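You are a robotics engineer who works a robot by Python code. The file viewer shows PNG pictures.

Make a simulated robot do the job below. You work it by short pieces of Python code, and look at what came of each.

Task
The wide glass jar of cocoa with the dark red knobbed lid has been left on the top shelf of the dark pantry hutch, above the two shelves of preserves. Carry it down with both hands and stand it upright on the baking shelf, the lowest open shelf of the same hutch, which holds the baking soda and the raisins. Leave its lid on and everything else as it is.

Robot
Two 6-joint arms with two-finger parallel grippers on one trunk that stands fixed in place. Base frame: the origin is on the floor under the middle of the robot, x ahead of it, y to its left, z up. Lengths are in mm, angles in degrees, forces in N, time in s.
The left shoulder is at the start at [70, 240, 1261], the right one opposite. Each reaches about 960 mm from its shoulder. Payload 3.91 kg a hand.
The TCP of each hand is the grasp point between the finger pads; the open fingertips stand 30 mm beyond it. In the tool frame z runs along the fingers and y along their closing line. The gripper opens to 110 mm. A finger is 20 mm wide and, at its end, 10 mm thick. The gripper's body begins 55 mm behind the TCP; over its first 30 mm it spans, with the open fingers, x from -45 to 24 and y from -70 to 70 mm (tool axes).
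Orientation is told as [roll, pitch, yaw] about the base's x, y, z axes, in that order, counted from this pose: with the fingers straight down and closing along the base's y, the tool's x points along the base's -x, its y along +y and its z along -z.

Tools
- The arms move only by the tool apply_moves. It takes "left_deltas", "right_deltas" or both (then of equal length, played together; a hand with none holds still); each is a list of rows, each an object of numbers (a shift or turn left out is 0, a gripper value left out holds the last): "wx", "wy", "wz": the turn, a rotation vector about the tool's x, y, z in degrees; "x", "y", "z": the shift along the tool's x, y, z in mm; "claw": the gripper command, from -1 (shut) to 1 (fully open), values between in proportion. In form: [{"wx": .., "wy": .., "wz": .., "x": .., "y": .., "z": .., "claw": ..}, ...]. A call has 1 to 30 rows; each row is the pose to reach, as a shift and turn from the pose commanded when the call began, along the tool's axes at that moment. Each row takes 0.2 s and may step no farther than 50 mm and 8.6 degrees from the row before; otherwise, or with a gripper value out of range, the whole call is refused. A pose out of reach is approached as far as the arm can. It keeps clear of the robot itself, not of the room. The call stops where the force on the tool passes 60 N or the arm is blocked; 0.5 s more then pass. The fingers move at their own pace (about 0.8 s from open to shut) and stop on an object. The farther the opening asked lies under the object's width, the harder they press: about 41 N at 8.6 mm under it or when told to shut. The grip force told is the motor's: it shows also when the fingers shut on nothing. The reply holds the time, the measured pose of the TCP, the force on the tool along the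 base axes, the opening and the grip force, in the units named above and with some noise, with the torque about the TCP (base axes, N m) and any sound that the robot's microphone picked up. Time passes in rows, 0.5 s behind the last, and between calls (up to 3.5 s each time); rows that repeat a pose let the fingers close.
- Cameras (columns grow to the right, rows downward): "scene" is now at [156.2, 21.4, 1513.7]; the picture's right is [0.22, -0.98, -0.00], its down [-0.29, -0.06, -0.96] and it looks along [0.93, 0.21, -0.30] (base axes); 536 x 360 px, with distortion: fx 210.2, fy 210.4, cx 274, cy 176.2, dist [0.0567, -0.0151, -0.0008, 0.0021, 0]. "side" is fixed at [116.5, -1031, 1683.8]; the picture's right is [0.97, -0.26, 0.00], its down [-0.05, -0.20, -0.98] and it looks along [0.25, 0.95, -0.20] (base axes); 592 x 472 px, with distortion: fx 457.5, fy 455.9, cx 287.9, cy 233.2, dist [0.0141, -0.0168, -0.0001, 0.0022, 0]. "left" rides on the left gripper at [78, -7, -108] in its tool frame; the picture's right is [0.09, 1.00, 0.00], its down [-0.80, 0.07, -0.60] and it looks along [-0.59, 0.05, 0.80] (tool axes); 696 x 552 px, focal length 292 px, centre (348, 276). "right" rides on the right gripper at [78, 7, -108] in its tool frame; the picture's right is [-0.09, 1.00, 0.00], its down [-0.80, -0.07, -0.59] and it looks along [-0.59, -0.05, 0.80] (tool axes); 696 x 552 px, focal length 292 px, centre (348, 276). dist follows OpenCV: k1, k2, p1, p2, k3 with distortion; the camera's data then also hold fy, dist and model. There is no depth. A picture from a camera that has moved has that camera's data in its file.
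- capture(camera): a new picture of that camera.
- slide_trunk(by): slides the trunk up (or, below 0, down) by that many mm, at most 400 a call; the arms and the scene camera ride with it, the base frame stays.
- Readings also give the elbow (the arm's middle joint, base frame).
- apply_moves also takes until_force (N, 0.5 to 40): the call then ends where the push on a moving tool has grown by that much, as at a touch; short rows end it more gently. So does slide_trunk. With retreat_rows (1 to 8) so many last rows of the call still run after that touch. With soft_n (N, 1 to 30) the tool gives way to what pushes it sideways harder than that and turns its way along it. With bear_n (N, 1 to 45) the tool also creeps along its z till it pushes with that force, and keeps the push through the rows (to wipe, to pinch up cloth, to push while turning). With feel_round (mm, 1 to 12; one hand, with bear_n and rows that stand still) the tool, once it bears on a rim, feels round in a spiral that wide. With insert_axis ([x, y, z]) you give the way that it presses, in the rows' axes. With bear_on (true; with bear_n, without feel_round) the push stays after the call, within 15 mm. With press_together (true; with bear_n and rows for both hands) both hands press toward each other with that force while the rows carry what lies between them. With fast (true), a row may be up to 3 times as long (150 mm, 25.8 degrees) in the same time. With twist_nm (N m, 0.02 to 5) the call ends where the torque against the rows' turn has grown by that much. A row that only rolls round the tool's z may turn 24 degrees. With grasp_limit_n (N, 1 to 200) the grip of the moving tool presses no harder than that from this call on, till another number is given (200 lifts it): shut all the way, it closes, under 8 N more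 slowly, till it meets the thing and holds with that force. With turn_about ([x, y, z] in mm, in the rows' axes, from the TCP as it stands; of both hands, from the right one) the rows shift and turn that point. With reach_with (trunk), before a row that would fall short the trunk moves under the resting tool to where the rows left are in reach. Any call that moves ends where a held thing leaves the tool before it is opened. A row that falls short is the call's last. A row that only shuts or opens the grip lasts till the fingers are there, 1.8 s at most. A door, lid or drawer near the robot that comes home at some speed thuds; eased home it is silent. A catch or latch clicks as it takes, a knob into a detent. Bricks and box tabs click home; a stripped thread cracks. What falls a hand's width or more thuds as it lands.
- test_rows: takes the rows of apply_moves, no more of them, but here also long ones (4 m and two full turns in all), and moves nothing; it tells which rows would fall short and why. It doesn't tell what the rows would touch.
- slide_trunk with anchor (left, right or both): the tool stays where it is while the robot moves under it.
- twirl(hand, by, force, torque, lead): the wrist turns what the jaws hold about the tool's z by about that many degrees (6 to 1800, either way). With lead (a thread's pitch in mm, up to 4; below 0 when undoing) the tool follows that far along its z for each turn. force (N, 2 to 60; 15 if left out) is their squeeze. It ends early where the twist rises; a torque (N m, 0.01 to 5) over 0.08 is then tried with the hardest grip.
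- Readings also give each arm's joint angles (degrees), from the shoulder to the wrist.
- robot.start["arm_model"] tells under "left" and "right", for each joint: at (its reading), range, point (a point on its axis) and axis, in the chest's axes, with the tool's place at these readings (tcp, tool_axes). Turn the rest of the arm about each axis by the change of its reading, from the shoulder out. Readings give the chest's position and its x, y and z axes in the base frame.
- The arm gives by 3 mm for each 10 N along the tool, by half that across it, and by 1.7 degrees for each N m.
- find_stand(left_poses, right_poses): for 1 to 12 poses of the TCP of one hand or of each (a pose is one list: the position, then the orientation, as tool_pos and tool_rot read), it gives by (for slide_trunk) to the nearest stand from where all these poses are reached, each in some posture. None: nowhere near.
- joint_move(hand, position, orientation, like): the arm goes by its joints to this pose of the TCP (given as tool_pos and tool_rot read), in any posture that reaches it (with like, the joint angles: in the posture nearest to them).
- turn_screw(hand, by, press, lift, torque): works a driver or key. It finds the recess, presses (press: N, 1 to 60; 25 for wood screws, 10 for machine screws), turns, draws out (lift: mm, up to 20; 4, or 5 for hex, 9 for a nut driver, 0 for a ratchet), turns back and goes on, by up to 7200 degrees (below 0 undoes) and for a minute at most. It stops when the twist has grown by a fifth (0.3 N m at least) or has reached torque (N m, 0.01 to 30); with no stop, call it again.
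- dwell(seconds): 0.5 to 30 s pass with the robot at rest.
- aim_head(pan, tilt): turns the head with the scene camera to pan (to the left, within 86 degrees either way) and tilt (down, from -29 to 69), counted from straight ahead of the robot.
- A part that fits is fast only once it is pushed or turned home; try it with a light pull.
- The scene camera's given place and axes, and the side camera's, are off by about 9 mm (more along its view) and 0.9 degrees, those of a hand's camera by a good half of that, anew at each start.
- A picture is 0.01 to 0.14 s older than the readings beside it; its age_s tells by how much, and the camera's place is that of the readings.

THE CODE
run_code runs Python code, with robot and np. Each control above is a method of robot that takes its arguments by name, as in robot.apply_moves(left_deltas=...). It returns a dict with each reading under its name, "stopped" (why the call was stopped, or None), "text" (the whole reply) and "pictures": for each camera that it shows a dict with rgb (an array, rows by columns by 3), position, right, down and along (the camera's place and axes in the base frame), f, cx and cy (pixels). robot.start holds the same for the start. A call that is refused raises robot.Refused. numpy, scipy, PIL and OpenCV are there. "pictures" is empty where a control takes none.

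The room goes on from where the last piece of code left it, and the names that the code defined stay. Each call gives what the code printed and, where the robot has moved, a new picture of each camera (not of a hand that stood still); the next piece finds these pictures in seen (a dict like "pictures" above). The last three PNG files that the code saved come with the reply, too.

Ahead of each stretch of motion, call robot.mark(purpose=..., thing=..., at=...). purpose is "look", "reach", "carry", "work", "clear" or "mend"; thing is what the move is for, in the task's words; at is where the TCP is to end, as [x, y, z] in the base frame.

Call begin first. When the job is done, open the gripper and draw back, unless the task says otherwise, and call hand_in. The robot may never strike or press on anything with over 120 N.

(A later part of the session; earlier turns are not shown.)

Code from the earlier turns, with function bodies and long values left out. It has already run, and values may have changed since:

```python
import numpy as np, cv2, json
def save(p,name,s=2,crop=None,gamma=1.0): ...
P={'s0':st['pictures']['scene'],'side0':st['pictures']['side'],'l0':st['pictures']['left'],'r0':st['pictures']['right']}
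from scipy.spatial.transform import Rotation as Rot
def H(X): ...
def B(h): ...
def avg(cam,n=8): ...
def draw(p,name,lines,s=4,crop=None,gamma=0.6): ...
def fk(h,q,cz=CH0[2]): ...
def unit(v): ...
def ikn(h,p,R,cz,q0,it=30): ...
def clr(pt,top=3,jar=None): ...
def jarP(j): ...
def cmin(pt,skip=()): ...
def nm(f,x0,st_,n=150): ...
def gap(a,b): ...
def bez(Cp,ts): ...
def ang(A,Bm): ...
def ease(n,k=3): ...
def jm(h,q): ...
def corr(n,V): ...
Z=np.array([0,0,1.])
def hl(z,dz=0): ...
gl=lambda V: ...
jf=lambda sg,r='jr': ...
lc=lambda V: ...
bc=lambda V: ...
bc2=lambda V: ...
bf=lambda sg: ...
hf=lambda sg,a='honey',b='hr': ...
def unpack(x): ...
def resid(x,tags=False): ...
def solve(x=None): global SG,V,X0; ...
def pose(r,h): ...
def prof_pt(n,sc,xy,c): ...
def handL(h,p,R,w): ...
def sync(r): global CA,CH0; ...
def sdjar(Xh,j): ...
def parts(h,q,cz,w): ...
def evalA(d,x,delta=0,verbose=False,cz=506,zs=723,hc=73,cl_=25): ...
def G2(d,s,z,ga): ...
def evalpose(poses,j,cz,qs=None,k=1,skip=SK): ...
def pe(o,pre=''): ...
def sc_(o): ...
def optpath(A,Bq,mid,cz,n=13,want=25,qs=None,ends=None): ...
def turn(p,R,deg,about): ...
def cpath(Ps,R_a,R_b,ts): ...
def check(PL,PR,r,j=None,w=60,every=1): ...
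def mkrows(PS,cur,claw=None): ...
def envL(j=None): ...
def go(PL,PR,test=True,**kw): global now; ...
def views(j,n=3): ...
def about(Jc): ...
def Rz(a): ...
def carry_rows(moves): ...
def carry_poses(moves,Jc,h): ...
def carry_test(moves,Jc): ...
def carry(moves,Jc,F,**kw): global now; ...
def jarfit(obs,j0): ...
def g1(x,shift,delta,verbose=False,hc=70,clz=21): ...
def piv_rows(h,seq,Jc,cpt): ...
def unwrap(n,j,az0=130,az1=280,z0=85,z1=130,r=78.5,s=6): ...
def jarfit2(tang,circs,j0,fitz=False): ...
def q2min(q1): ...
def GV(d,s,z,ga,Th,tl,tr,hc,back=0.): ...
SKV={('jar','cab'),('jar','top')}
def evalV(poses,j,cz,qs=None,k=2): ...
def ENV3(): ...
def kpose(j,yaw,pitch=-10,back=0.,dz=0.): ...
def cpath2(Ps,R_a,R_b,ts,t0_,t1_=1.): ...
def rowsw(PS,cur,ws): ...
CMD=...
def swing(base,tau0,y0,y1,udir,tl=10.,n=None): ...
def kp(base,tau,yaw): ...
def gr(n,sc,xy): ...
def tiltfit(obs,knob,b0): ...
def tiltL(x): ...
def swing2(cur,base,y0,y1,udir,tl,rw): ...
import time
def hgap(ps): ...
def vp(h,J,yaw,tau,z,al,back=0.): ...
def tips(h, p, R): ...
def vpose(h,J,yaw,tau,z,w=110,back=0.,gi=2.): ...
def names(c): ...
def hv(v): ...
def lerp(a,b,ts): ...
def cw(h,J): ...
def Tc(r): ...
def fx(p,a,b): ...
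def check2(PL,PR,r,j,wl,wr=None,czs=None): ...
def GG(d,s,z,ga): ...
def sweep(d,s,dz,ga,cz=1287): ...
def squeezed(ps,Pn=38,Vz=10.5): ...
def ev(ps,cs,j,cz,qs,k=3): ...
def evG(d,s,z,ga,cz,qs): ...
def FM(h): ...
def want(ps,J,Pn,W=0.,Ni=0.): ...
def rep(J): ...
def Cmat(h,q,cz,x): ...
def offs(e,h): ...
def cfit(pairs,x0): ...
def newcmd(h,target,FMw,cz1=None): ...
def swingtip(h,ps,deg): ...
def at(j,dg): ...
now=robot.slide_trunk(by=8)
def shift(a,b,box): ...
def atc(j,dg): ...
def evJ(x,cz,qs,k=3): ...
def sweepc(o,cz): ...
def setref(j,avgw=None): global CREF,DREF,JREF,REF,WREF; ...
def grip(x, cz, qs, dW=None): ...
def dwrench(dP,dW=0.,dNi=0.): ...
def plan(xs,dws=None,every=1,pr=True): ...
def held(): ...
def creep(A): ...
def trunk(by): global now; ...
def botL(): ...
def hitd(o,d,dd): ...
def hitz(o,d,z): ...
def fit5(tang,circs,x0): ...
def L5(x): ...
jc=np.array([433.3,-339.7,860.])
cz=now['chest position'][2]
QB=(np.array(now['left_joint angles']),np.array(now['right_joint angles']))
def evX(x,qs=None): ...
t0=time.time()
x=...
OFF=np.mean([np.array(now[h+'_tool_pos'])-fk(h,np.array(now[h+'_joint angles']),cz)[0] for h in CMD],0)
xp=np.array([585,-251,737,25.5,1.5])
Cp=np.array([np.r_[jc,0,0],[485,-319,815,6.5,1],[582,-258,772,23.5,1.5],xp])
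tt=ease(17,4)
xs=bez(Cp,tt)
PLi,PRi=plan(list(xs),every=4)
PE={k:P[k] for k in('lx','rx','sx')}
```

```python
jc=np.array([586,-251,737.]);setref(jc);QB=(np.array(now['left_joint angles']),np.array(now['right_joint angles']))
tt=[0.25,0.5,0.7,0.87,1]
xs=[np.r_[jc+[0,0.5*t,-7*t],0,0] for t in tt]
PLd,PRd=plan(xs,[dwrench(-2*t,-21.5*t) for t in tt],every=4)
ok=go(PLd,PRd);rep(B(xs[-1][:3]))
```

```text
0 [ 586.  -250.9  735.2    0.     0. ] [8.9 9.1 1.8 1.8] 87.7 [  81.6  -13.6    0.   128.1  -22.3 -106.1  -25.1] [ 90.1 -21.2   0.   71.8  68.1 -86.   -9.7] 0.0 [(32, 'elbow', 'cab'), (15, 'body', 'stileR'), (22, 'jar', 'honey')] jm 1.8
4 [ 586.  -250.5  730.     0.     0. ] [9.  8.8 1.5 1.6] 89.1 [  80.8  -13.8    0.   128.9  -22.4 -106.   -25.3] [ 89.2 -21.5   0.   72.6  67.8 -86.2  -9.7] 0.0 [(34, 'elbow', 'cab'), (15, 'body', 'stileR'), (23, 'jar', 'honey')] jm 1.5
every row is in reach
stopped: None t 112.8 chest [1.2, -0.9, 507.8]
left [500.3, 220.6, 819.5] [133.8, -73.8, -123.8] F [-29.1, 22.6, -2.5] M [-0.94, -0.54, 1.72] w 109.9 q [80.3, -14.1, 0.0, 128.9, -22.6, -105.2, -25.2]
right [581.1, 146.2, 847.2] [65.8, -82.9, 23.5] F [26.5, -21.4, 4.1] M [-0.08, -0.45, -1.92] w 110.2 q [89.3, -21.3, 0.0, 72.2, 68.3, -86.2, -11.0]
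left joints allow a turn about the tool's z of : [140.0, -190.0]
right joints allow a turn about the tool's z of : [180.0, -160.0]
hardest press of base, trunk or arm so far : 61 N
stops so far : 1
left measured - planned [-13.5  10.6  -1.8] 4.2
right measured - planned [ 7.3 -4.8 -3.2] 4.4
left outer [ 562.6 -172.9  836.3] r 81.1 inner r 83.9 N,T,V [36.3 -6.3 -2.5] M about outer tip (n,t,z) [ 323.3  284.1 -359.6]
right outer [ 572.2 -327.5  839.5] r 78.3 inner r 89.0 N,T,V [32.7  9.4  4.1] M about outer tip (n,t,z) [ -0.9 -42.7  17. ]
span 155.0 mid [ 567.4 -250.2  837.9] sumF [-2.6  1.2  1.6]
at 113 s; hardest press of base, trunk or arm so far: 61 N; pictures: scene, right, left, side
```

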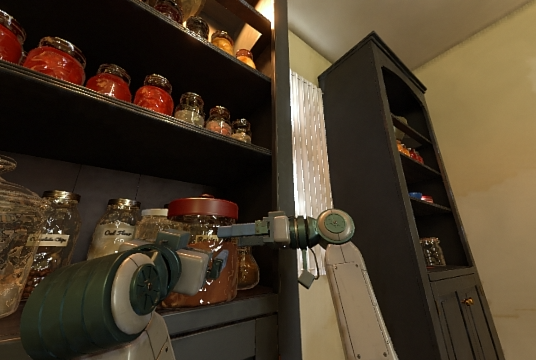

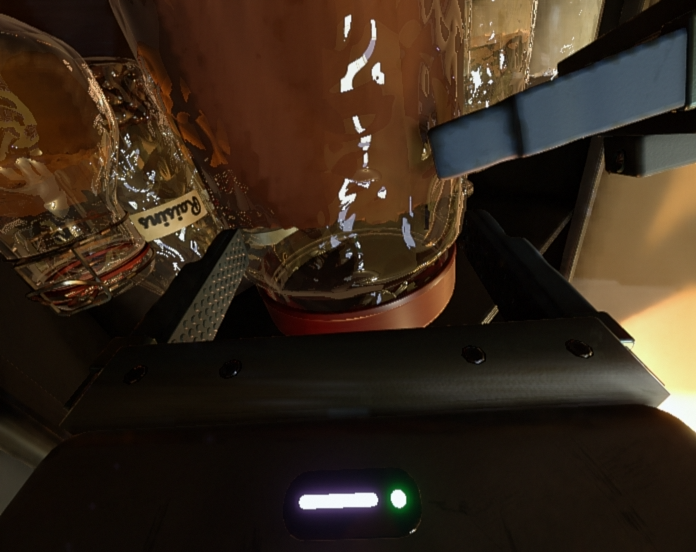

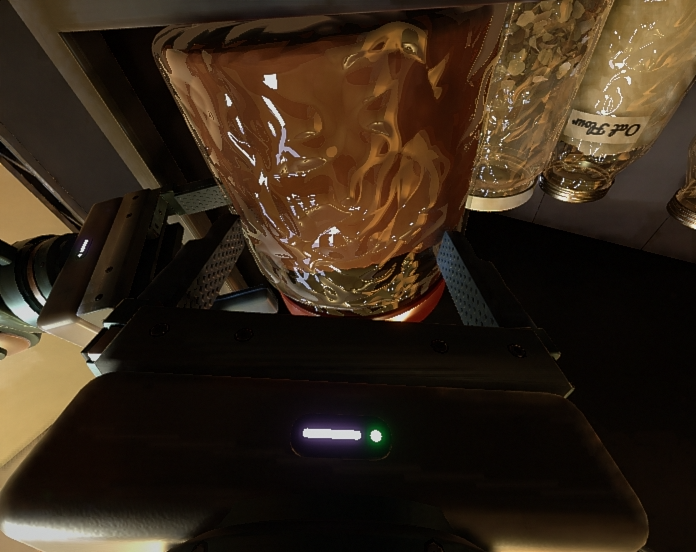

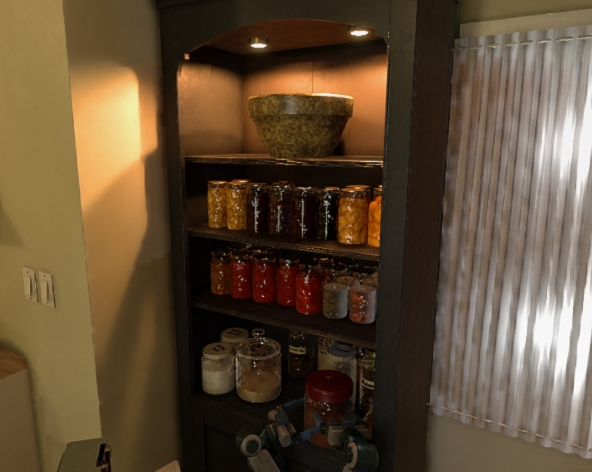

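```python
jb=np.array([585,-249.5,731.]);Jb_=B(jb);jf=np.array([627,-236,731.]);Jf=B(jf)
zero=(np.zeros(3),np.zeros(3))
L0,R0_=pose(now,'left'),pose(now,'right')
cl0,cr0=newcmd('left',L0,zero),newcmd('right',R0_,zero);print(cl0[0]-L0[0],ang(cl0[1],L0[1]),cr0[0]-R0_[0],ang(cr0[1],R0_[1]))
nR=unit(np.r_[(tips('right',*R0_)[0]-Jb_)[:2],0]);aR=unit(np.r_[R0_[1][:2,2],0])
DG=7.
tt=ease(10,3)
PLp=[(Jb_+(Jf-Jb_)*t+Rz(DG*t)@(L0[0]-Jb_),Rz(DG*t)@L0[1]) for t in tt]
PRp=[(p,R0_[1]) for p in bez(np.array([R0_[0]+2*nR-3*aR,R0_[0]-45*aR,R0_[0]-110*aR+hv([-15,0,15])]),tt)]
a,b=np.array(now['left_joint angles']),np.array(now['right_joint angles'])
for i,t in enumerate(tt):
    a,e1=ikn('left',*PLp[i],cz,a);b,e2=ikn('right',*PRp[i],cz,b);j_=jb+(jf-jb)*t;A=parts('left',a,cz,110);Bq=parts('right',b,cz,110)
    print(i,'L',clr(A,2),'R',clr(Bq,2,j_),gap(A,Bq),cmin({'jar':jarP(j_)},SKV),jm('left',a).min().round(1),jm('right',b).min().round(1))
print(a,b,[H(t) for t in tips('left',*L0)])
```

```text
[ 0.5 -3.4  2.2] 0.18364368059615752 [ 4.  -6.   2.5] 0.22234044969173952
0 L [(35.4, 'elbow', 'cab'), (43.7, 'fore', 'cab')] R [(4.9, 'fing', 'JAR'), (10.9, 'body', 'stileR')] (20.3, 'fing', 'fing') (23.853585240870714, 'jar', 'honey') 9.0 2.4
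1 L [(34.1, 'elbow', 'cab'), (42.4, 'fore', 'cab')] R [(11.2, 'body', 'stileR'), (11.7, 'fing', 'JAR')] (22.5, 'fing', 'fing') (23.315114595538617, 'jar', 'honey') 9.2 3.0
2 L [(32.3, 'elbow', 'cab'), (40.4, 'fore', 'cab')] R [(11.8, 'body', 'stileR'), (15.1, 'fing', 'stileR')] (27.1, 'fing', 'fing') (22.50197165979654, 'jar', 'honey') 9.5 3.9
3 L [(29.9, 'elbow', 'cab'), (37.7, 'fore', 'cab')] R [(16.1, 'fing', 'stileR'), (20.2, 'body', 'stileR')] (36.7, 'fing', 'fing') (21.846688242229405, 'jar', 'honey') 9.9 5.4
4 L [(27.5, 'elbow', 'cab'), (35.1, 'fore', 'cab')] R [(17.7, 'fing', 'stileR'), (32.6, 'body', 'stileR')] (52.8, 'fing', 'fing') (21.692285335029695, 'jar', 'honey') 10.3 7.0
5 L [(25.1, 'elbow', 'cab'), (32.4, 'fore', 'cab')] R [(21.5, 'fing', 'stileR'), (46.3, 'body', 'stileR')] (67.8, 'body', 'fing') (21.326419670264613, 'jar', 'honey') 10.7 8.8
6 L [(22.7, 'elbow', 'cab'), (29.8, 'fore', 'cab')] R [(25.8, 'fing', 'stileR'), (61.3, 'body', 'stileR')] (86.8, 'body', 'fing') (21.375107954582816, 'jar', 'honey') 11.1 10.8
7 L [(20.9, 'elbow', 'cab'), (27.8, 'fore', 'cab')] R [(30.6, 'fing', 'stileR'), (73.4, 'body', 'stileR')] (102.8, 'body', 'fing') (21.74332600111994, 'jar', 'honey') 11.4 12.5
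8 L [(19.8, 'elbow', 'cab'), (26.5, 'fore', 'cab')] R [(37.4, 'fing', 'stileR'), (79.2, 'fing', 'wallR')] (113.9, 'body', 'fing') (22.14372711721255, 'jar', 'honey') 11.6 13.7
9 L [(19.2, 'elbow', 'cab'), (25.8, 'fore', 'cab')] R [(41.5, 'fing', 'stileR'), (80.3, 'fing', 'wallR')] (119.8, 'body', 'fing') (22.191094407180756, 'jar', 'honey') 11.7 14.3
[  79.3  -11.3    0.   125.8  -26.4 -100.4  -24.9] [ 89.8  -8.7   0.   79.4  80.4 -91.1  -4.4] [array([ 562.6, -172.9,  836.3]), array([ 502.8, -261.4,  814.3])]
at 113 s; hardest press of base, trunk or arm so far: 61 N; pictures: none, as the robot has not moved
```

```python
DG=9.;ti=tips('left',*L0)[1];dv=hv([40,15,0])
PLp=[(ti+dv*t+Rz(DG*t)@(L0[0]-ti),Rz(DG*t)@L0[1]) for t in tt]
PRp=[(p,R0_[1]) for p in bez(np.array([R0_[0]-3*aR,R0_[0]-45*aR,R0_[0]-110*aR+hv([-15,0,15])]),tt)]
a=np.array(now['left_joint angles']);worst=99
for p_ in PLp:
    a,e1=ikn('left',*p_,cz,a);worst=min(worst,clr(parts('left',a,cz,110),1)[0][0])
print('left clearance',worst,a)
Fi=-10*unit(hv([1,0.12,0]));PLc=[]
for i,p_ in enumerate(PLp):
    k=min(1,(i+1)/3);PLc.append(newcmd('left',p_,(k*Fi,k*np.cross(tips('left',*p_)[1]-p_[0],Fi)/1000)))
offR=cr0[0]-R0_[0];PRc=[(p+offR*max(0,1-(i+1)/4),R) for i,(p,R) in enumerate(PRp)]
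t3=[0.35,0.7,1]
PLall=lerp(CMD['left'],cl0,t3)+PLc;PRall=lerp(CMD['right'],cr0,t3)+PRc
if worst>14:
    robot.mark(purpose='work',thing='jar of cocoa',at=[float(v) for v in PLp[-1][0]])
    ok=go(PLall,PRall);jf=np.array([625,-239.5,731.]);rep(B(jf));views(jf)
    draw(corr('rx',V),'b.png',envL(jf)+botL(),2,(0,0,696,380),0.6)
    draw(corr('sx',V),'c.png',envL(jf)+botL(),5,(60,150,360,360),0.5)
```

```text
left clearance 25.6 [  79.8  -12.4    0.   127.   -29.5 -101.2  -27. ]
stopped: None t 116.9 chest [2.8, -0.4, 507.5]
left [510.1, 251.7, 820.2] [133.5, -74.0, -114.1] F [-5.3, -5.9, 0.3] M [-0.11, 0.08, -0.5] w 109.8 q [79.3, -12.8, 0.0, 126.9, -30.4, -100.6, -27.0]
right [567.8, 26.3, 860.6] [67.2, -83.1, 22.5] F [-0.6, -0.2, -0.4] M [0.01, -0.02, 0.02] w 108.7 q [89.1, -8.9, 0.0, 79.6, 80.3, -91.0, -4.9]
left joints allow a turn about the tool's z of : [140.0, -200.0]
right joints allow a turn about the tool's z of : [170.0, -160.0]
hardest press of base, trunk or arm so far : 61 N
stops so far : 1
left measured - planned [-3.9 -0.3 -1.4] 0.9
right measured - planned [-1.7  0.7 -1.6] 0.5
left outer [ 586.5 -149.5  836.8] r 97.8 inner r 83.4 N,T,V [2.8 7.4 0.3] M about outer tip (n,t,z) [ 272.7  -75.4 -759.5]
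right outer [ 477.8 -402.1  853.2] r 219.3 inner r 238.6 N,T,V [ 0.2 -0.6 -0.4] M about outer tip (n,t,z) [47.3 20.8 13.1]
span 275.5 mid [ 532.2 -275.8  845. ] sumF [-5.9 -6.1 -0.1]
at 117 s; hardest press of base, trunk or arm so far: 61 N; pictures: scene, right, left, side, a.png, b.png, c.png
```

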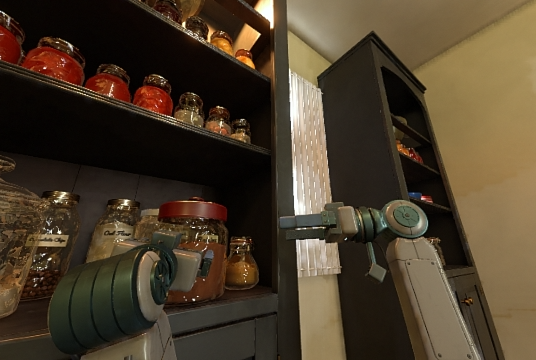

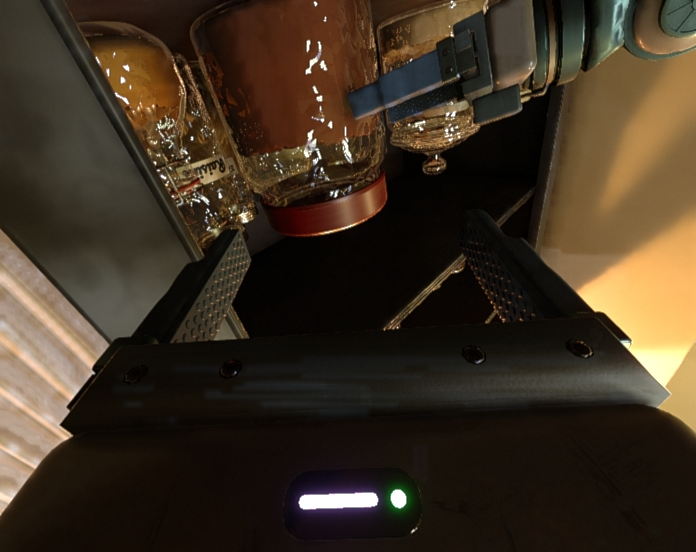

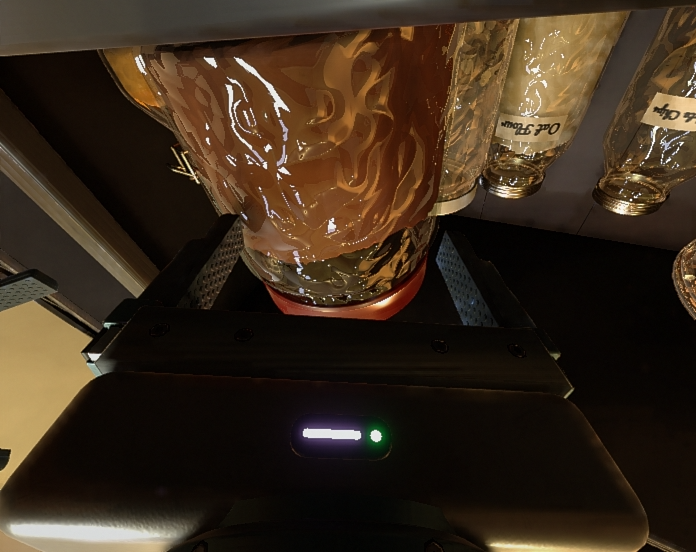

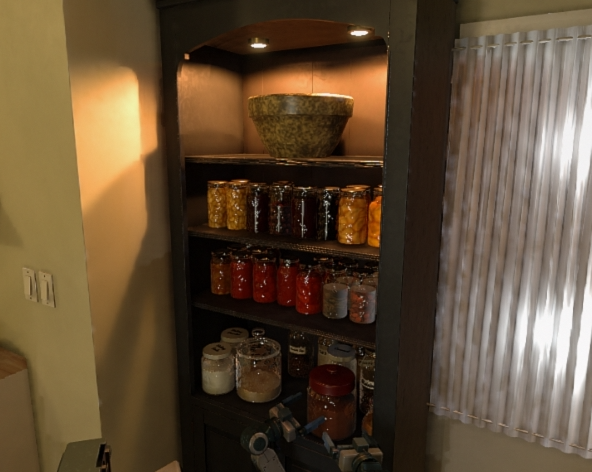

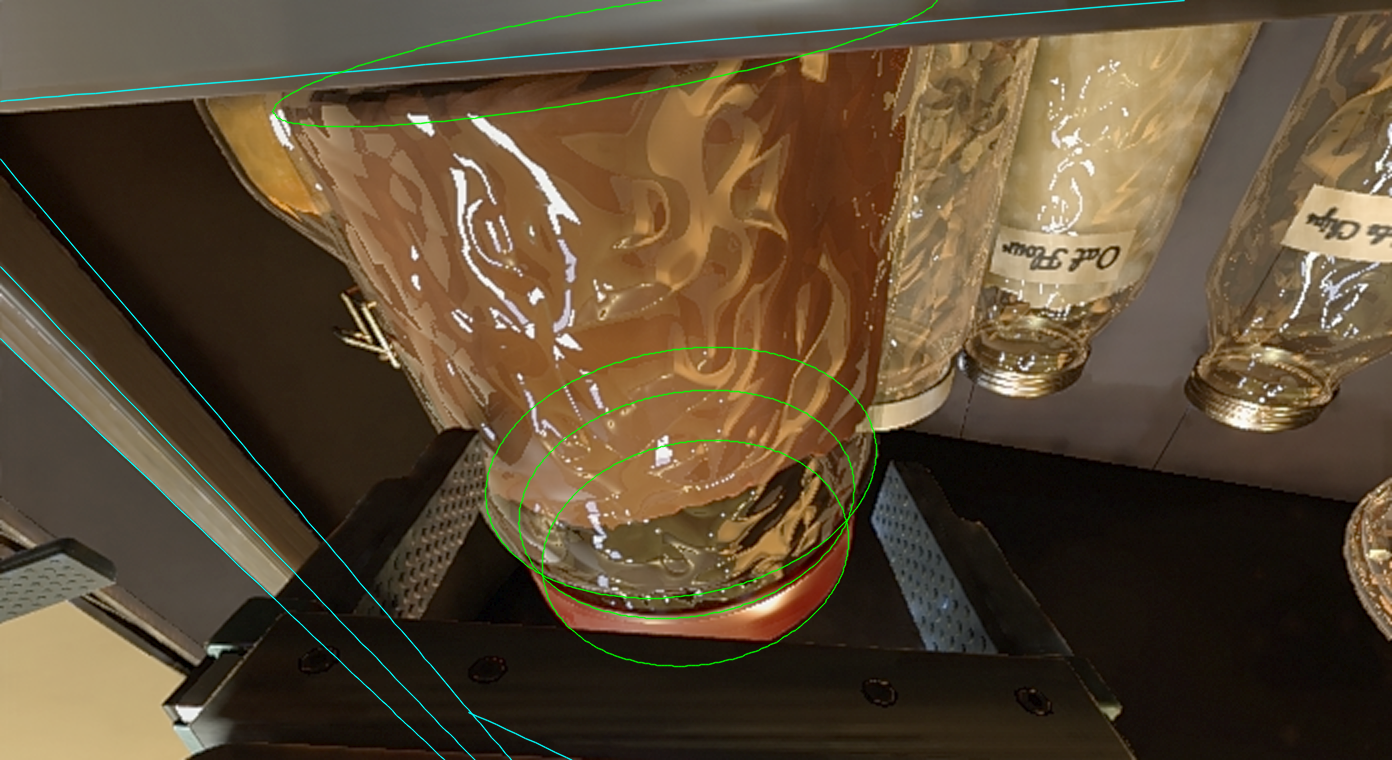

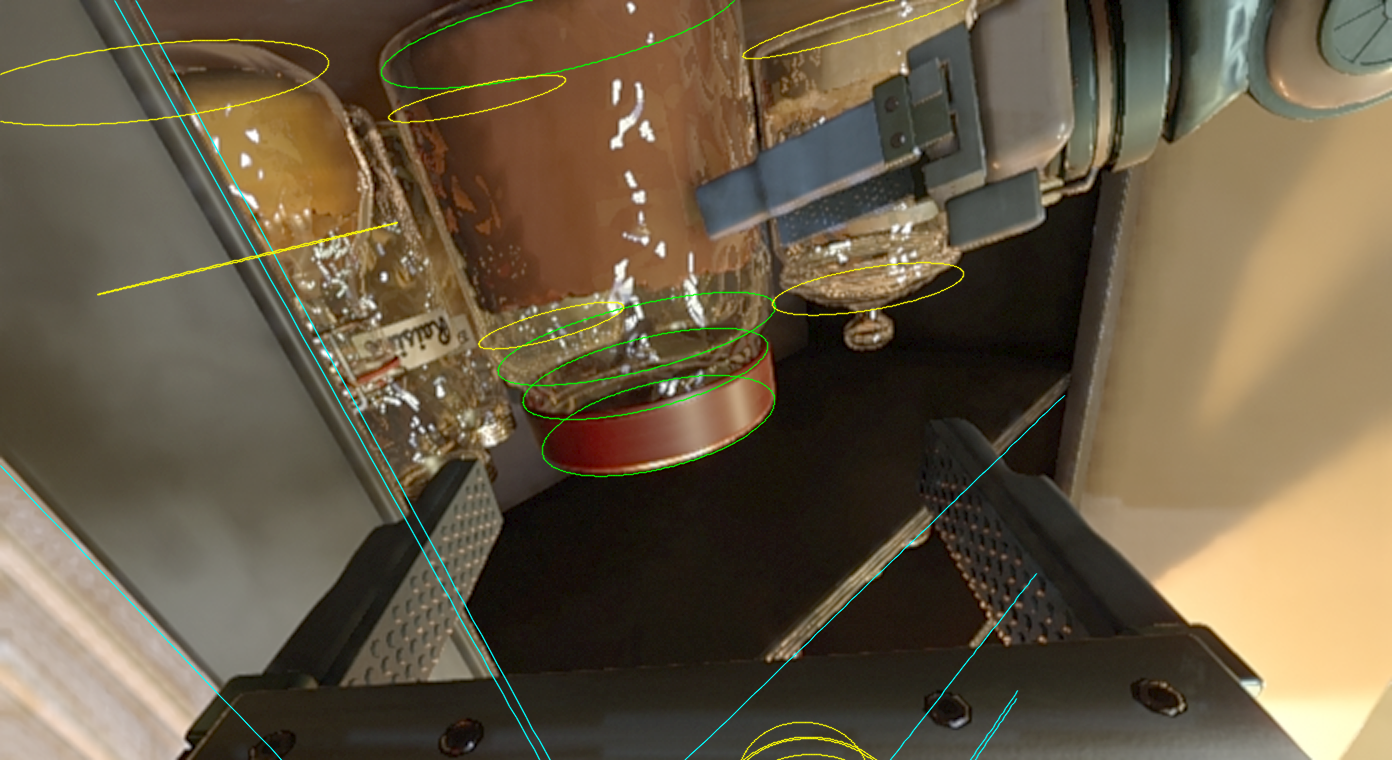

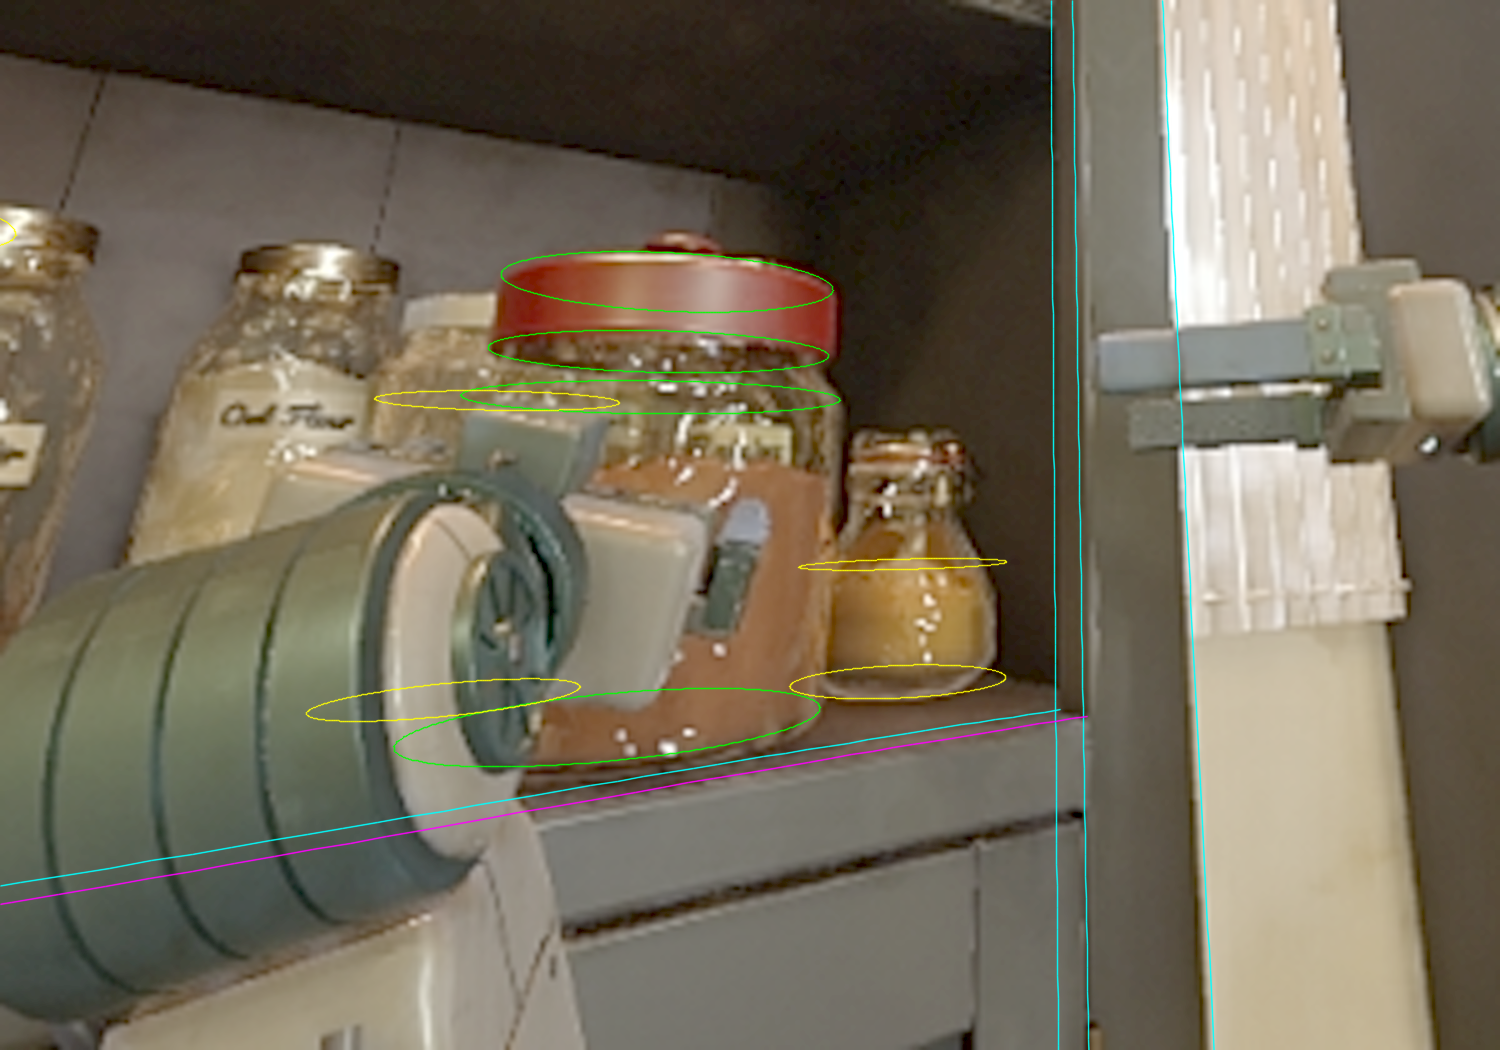

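```python
L1=pose(now,'left');dv=hv([9.5,1.5,0]);jf=np.array([633,-238.5,731.]);L2=(L1[0]+dv,L1[1]);aL=unit(np.r_[L1[1][:2,2],0])
print(clr({'jar':jarP(jf)},4))
tt=ease(8,2);Rend_=Rot.from_rotvec(-np.cross(Z,aL)*np.radians(8)).as_matrix()@Rz(-6)@L1[1]
PLr=cpath2([L2[0],L2[0]+hv([-50,12,2]),L2[0]+hv([-115,30,25])],L1[1],Rend_,tt,0.1,1)
check2([L2]+PLr,[pose(now,'right')]*9,now,jf,[110]*9)
q_,_=ikn('left',*PLr[-1],cz,now['left_joint angles']);print(q_,fk('left',q_,cz)[2][5],[H(t) for t in tips('left',*PLr[-1])])
PLall=[(CMD['left'][0]+dv*t,CMD['left'][1]) for t in(0.4,0.8,1)]+PLr
print(robot.test_rows(left_deltas=mkrows(PLall,CMD['left']))['text'])
```

```text
[(13.0, 'jar', 'cab'), (18.3, 'jar', 'honey'), (24.0, 'jar', 'oats'), (46.1, 'jar', 'rais')]
0 110 L [(-2.4, 'fing', 'JAR'), (15.1, 'elbow', 'cab')] R [(42.1, 'fing', 'stileR')] (126.9, 'body', 'fing') jm 12.3 14.2 0.0
1 110 L [(3.1, 'fing', 'JAR'), (20.9, 'elbow', 'cab')] R [(42.1, 'fing', 'stileR')] (124.6, 'body', 'fing') jm 11.3 14.2 0.0
2 110 L [(14.8, 'fing', 'JAR'), (31.5, 'elbow', 'cab')] R [(42.1, 'fing', 'stileR')] (121.2, 'body', 'fing') jm 9.6 14.2 0.0
3 110 L [(33.5, 'fing', 'JAR'), (47.0, 'elbow', 'cab')] R [(42.1, 'fing', 'stileR')] (116.4, 'body', 'fing') jm 7.2 14.2 0.0
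4 110 L [(52.9, 'fing', 'JAR'), (64.8, 'elbow', 'cab')] R [(42.1, 'fing', 'stileR')] (113.1, 'fing', 'fing') jm 4.5 14.2 0.0
5 110 L [(69.0, 'fing', 'JAR'), (84.9, 'elbow', 'cab')] R [(42.1, 'fing', 'stileR')] (106.2, 'fing', 'fing') jm 1.5 14.2 0.0
6 110 L [(86.7, 'fing', 'JAR'), (112.8, 'fore', 'knob1')] R [(42.1, 'fing', 'stileR')] (100.8, 'fing', 'fing') jm -1.7 14.2 0.0
7 110 L [(99.3, 'fing', 'JAR'), (125.7, 'body', 'cab')] R [(42.1, 'fing', 'stileR')] (97.3, 'fing', 'fing') jm -4.0 14.2 0.0
8 110 L [(105.8, 'fing', 'JAR'), (131.7, 'fing', 'cab')] R [(42.1, 'fing', 'stileR')] (96.6, 'fing', 'fing') jm -5.1 14.2 0.0
[  87.1  -28.2    0.   135.4  -38.3 -103.9  -40.5] [233.9 162.8 786.3] [array([ 482.1, -122.1,  866.2]), array([ 430.4, -215.4,  843.6])]
left hand would fall short: row 10, 11 (row 10: joint 2 at its end (1 is at the shoulder); short by 17.0 mm and 1.0 degrees; the last pose is in reach with the trunk moved by 800.0 mm; with reach_with the robot looks for a place from which the rows are in reach)
at 117 s; hardest press of base, trunk or arm so far: 61 N; pictures: scene, side
```

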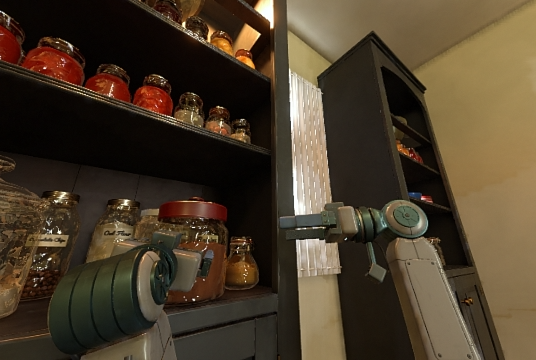

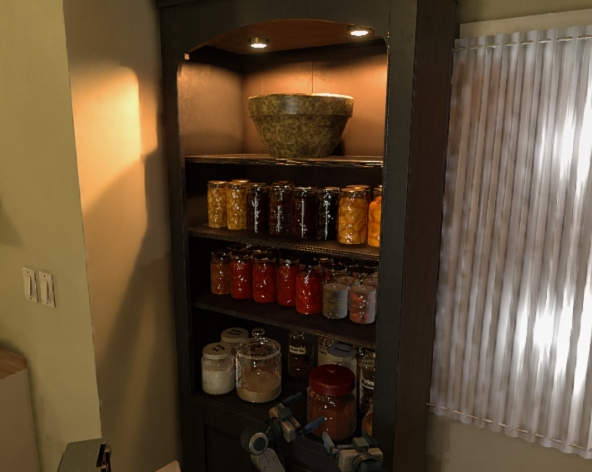

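```python
Rend_=Rz(-20)@Rot.from_rotvec(-np.cross(Z,aL)*np.radians(11)).as_matrix()@L1[1]
tt=ease(9,2)
PLr=cpath2([L2[0],L2[0]+hv([-55,12,2]),L2[0]+hv([-125,30,35])],L1[1],Rend_,tt,0.15,1)
check2([L2]+PLr,[pose(now,'right')]*10,now,jf,[110]*10)
q_,_=ikn('left',*PLr[-1],cz,now['left_joint angles']);print(q_,fk('left',q_,cz)[2][5],[H(t) for t in tips('left',*PLr[-1])])
A=parts('left',q_,cz,110);X_=np.concatenate([A[k] for k in('wrist','fore','motor','cam')]);print('to head cam',np.linalg.norm(X_-P['sx']['position'],axis=1).min(),P['sx']['position'],X_[:,0].min(),X_[:,1].min())
PLall=[(CMD['left'][0]+dv*t,CMD['left'][1]) for t in(0.4,0.8,1)]+PLr
print(robot.test_rows(left_deltas=mkrows(PLall,CMD['left']))['text'])
```

```text
0 110 L [(-2.4, 'fing', 'JAR'), (15.1, 'elbow', 'cab')] R [(42.1, 'fing', 'stileR')] (126.9, 'body', 'fing') jm 12.3 14.2 0.0
1 110 L [(2.7, 'fing', 'JAR'), (20.7, 'elbow', 'cab')] R [(42.1, 'fing', 'stileR')] (124.7, 'body', 'fing') jm 11.4 14.2 0.0
2 110 L [(13.4, 'fing', 'JAR'), (32.6, 'elbow', 'cab')] R [(42.1, 'fing', 'stileR')] (120.8, 'body', 'fing') jm 9.4 14.2 0.0
3 110 L [(33.1, 'fing', 'JAR'), (35.7, 'elbow', 'cab')] R [(42.1, 'fing', 'stileR')] (117.1, 'body', 'fing') jm 8.9 14.2 0.0
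4 110 L [(37.6, 'elbow', 'cab'), (44.7, 'fing', 'JAR')] R [(42.1, 'fing', 'stileR')] (113.1, 'fing', 'fing') jm 8.5 14.2 0.0
5 110 L [(39.3, 'elbow', 'cab'), (51.7, 'fore', 'cab')] R [(42.1, 'fing', 'stileR')] (106.4, 'fing', 'fing') jm 7.3 14.2 0.0
6 110 L [(41.1, 'elbow', 'cab'), (55.2, 'fore', 'cab')] R [(42.1, 'fing', 'stileR')] (97.7, 'fing', 'fing') jm 5.3 14.2 0.0
7 110 L [(42.9, 'elbow', 'cab'), (59.0, 'fore', 'cab')] R [(42.1, 'fing', 'stileR')] (94.0, 'fing', 'fing') jm 3.4 14.2 0.0
8 110 L [(44.2, 'elbow', 'cab'), (61.7, 'fore', 'cab')] R [(42.1, 'fing', 'stileR')] (95.0, 'fing', 'fing') jm 2.1 14.2 0.0
9 110 L [(45.0, 'elbow', 'cab'), (63.2, 'fore', 'cab')] R [(42.1, 'fing', 'stileR')] (95.9, 'fing', 'fing') jm 1.4 14.2 0.0
[  89.9  -15.7    0.   137.1  -14.1 -113.6  -23. ] [226.5 198.5 786.8] [array([ 477.6, -134.1,  876.7]), array([ 405.3, -213. ,  856.1])]
to head cam 166.77518446787207 [139.6  11.5 826.2] 192.80647153487098 90.09076260948123
every row is in reach
at 117 s; hardest press of base, trunk or arm so far: 61 N; pictures: scene, side
```

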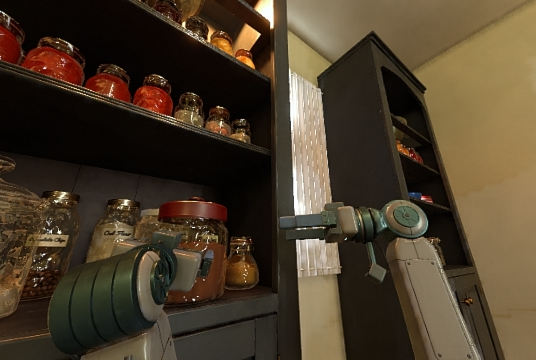

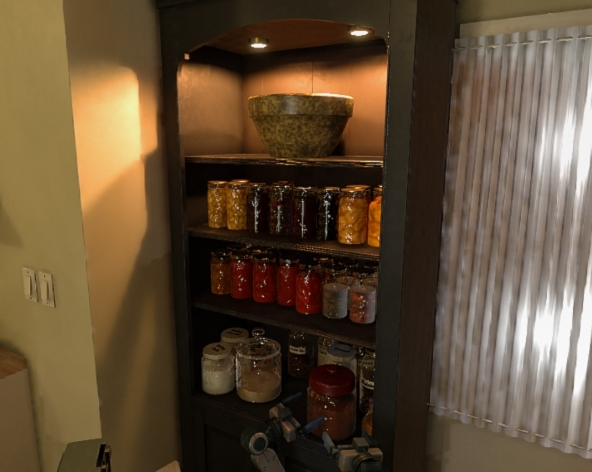

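```python
robot.mark(purpose='work',thing='jar of cocoa',at=[float(v) for v in L2[0]])
ok=go(PLall[:3],None)
if ok:
    robot.mark(purpose='clear',thing='jar of cocoa',at=[float(v) for v in PLr[-1][0]])
    ok=go(PLr,None)
views(jf,5)
draw(corr('rx',V),'b.png',envL(jf)+botL(),2,(0,0,696,380),0.6)
draw(corr('lx',V),'a.png',envL(jf)+botL(),2,(0,0,696,380),0.6)
P['sideF']=avg('side',4)
im=np.concatenate([np.asarray(P['side0']['rgb'],np.uint8)[40:472,165:405],np.asarray(P['sideF']['rgb'],np.uint8)[40:472,165:405]],1);save(im,'c.png',3,None,0.6)
```

```text
stopped: None t 117.8 chest [2.6, -0.5, 507.6]
left [514.4, 259.7, 819.2] [134.4, -74.1, -115.0] F [-5.9, -7.3, 1.5] M [-0.17, 0.01, -0.58] w 109.8 q [79.0, -10.6, 0.0, 126.4, -28.1, -100.5, -25.3]
right [567.4, 26.2, 860.8] [67.1, -83.1, 22.4] F [-0.6, 0.0, 1.1] M [-0.03, 0.01, 0.04] w 108.7 q [89.1, -8.9, 0.0, 79.6, 80.3, -91.0, -4.9]
left joints allow a turn about the tool's z of : [140.0, -190.0]
hardest press of base, trunk or arm so far : 61 N
stops so far : 1
left measured - planned [-5.2 -0.1 -2.4] 1.0
right measured - planned [-2.1  0.6 -1.4] 0.3
stopped: None t 120.6 chest [3.1, 0.0, 507.5]
left [405.7, 192.1, 852.5] [153.0, -65.6, -152.1] F [0.4, 0.1, -0.9] M [0.01, 0.01, -0.01] w 109.8 q [89.0, -15.9, 0.0, 137.5, -14.7, -113.2, -23.4]
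right [568.6, 26.7, 860.7] [66.7, -83.0, 22.7] F [1.0, -0.2, -1.1] M [0.03, -0.01, 0.01] w 108.7 q [89.1, -8.9, 0.0, 79.6, 80.3, -91.0, -4.9]
left joints allow a turn about the tool's z of : [150.0, -190.0]
hardest press of base, trunk or arm so far : 61 N
stops so far : 1
left measured - planned [-0.7  0.2 -2.7] 0.5
right measured - planned [-0.9  1.1 -1.5] 0.2
at 121 s; hardest press of base, trunk or arm so far: 61 N; pictures: scene, left, side, b.png, a.png, c.png
```

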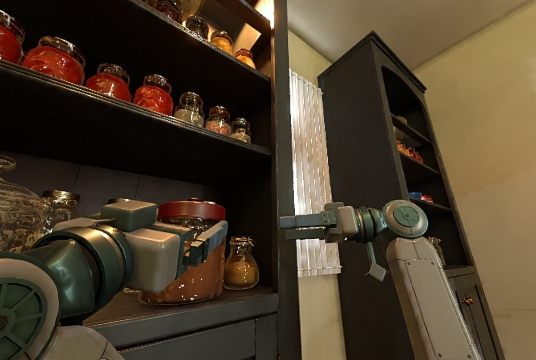

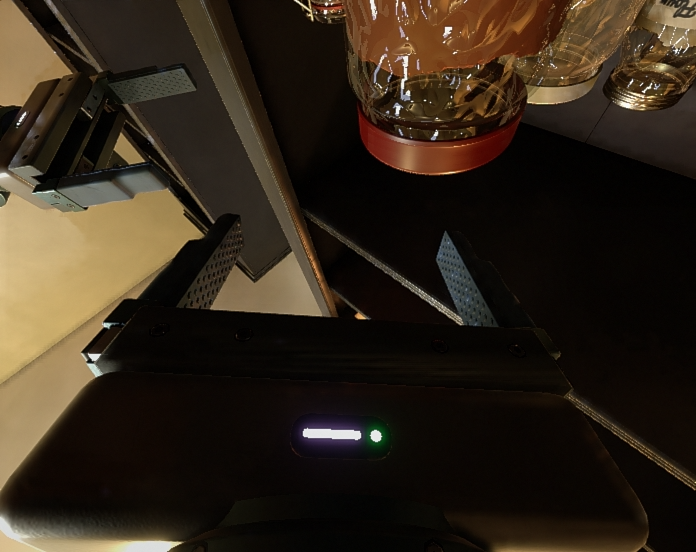

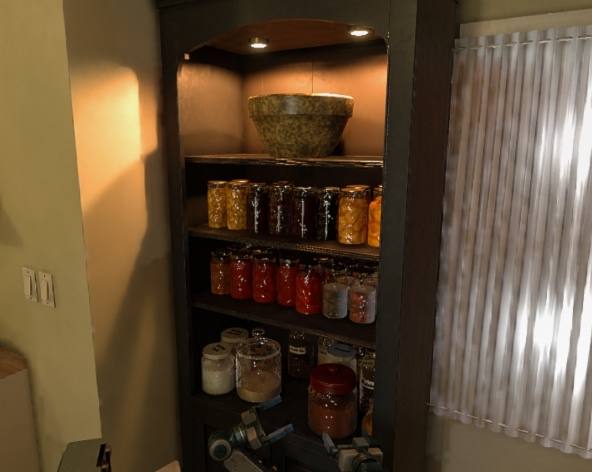

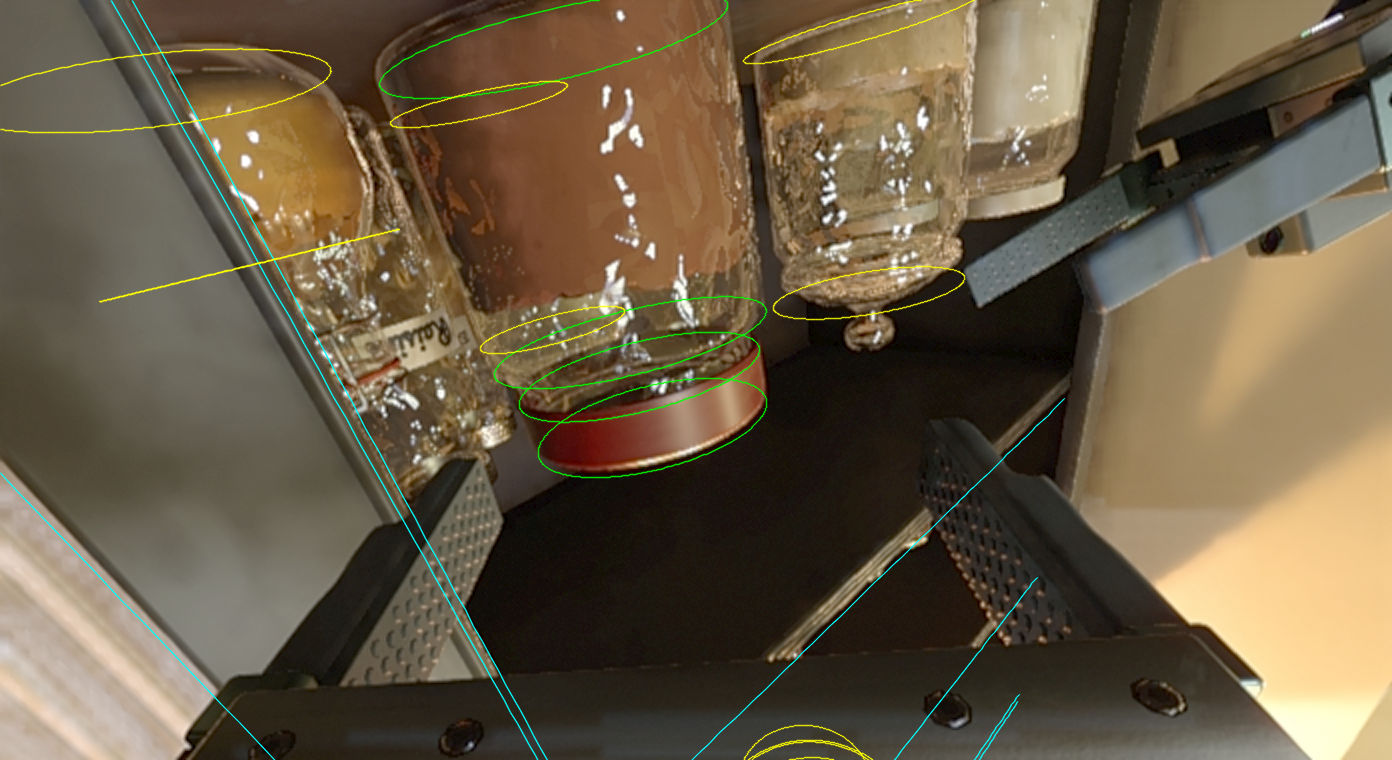

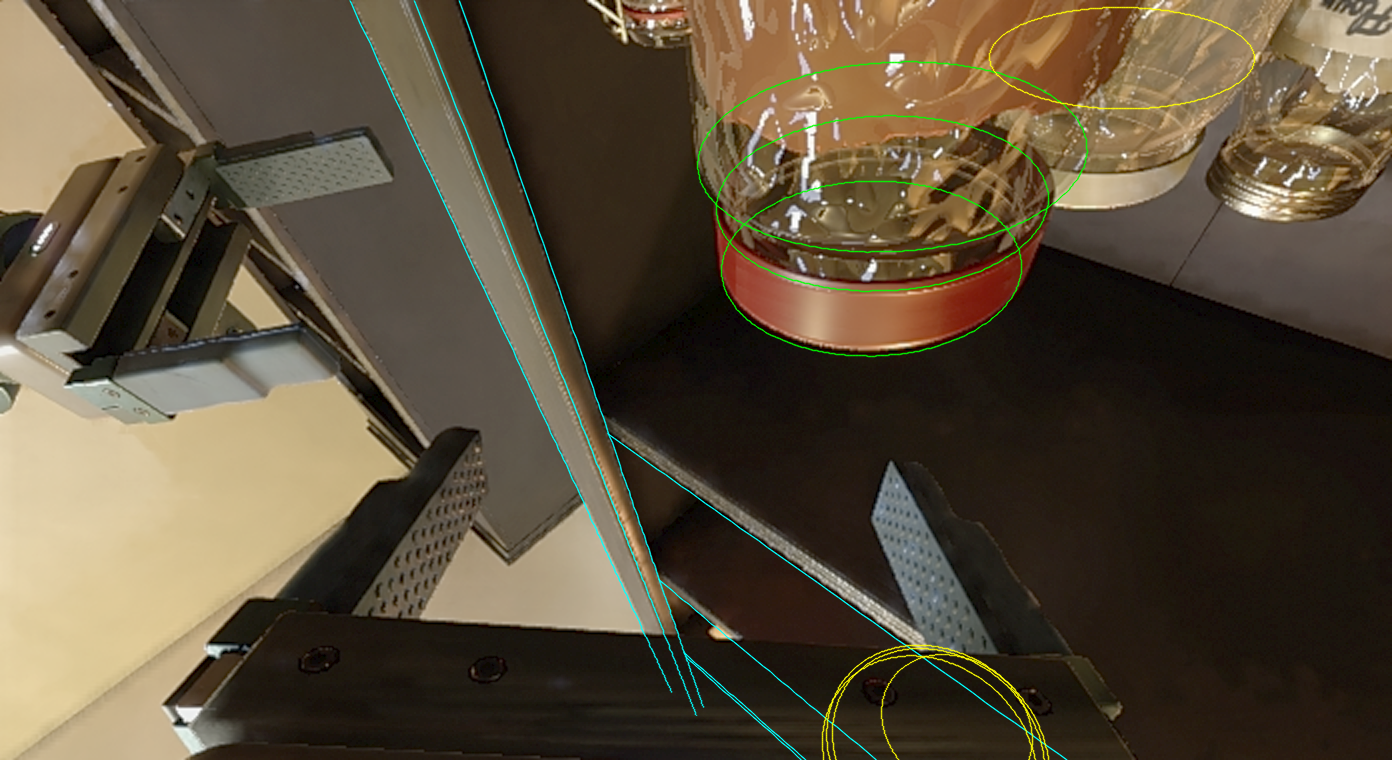

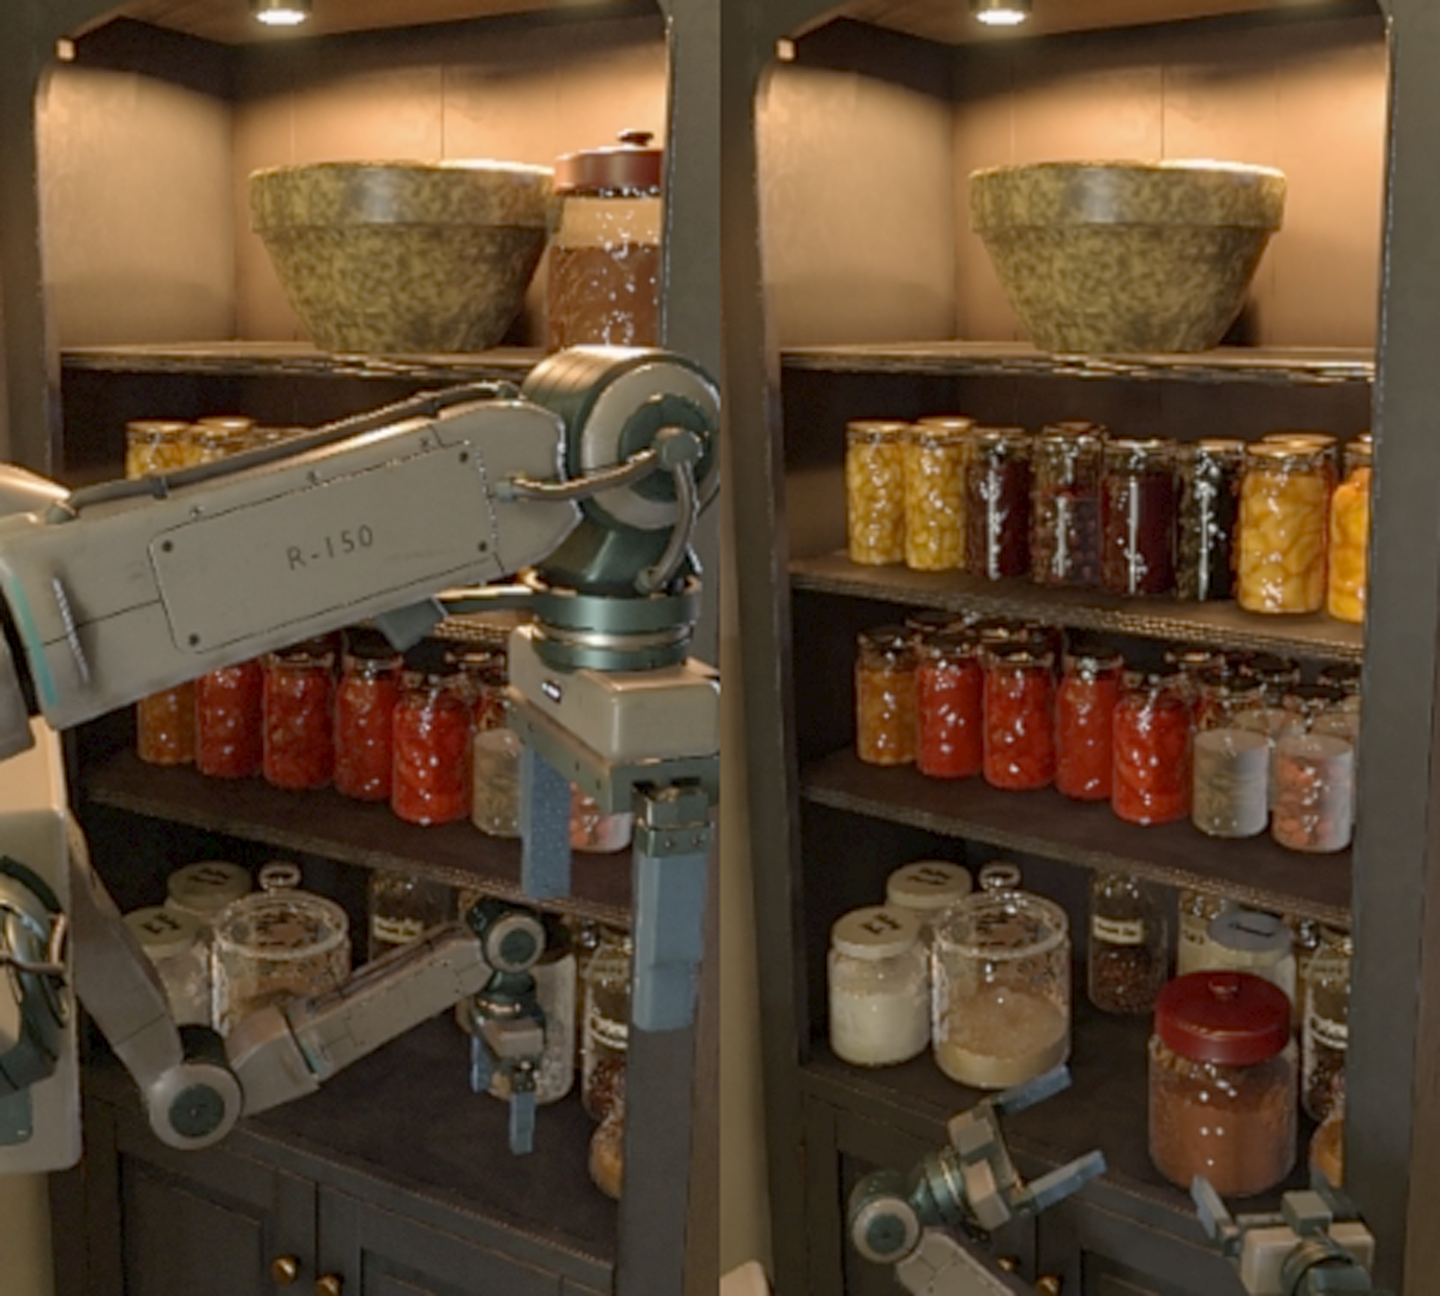

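Request:
hand_in()

```text
Handed in.
```

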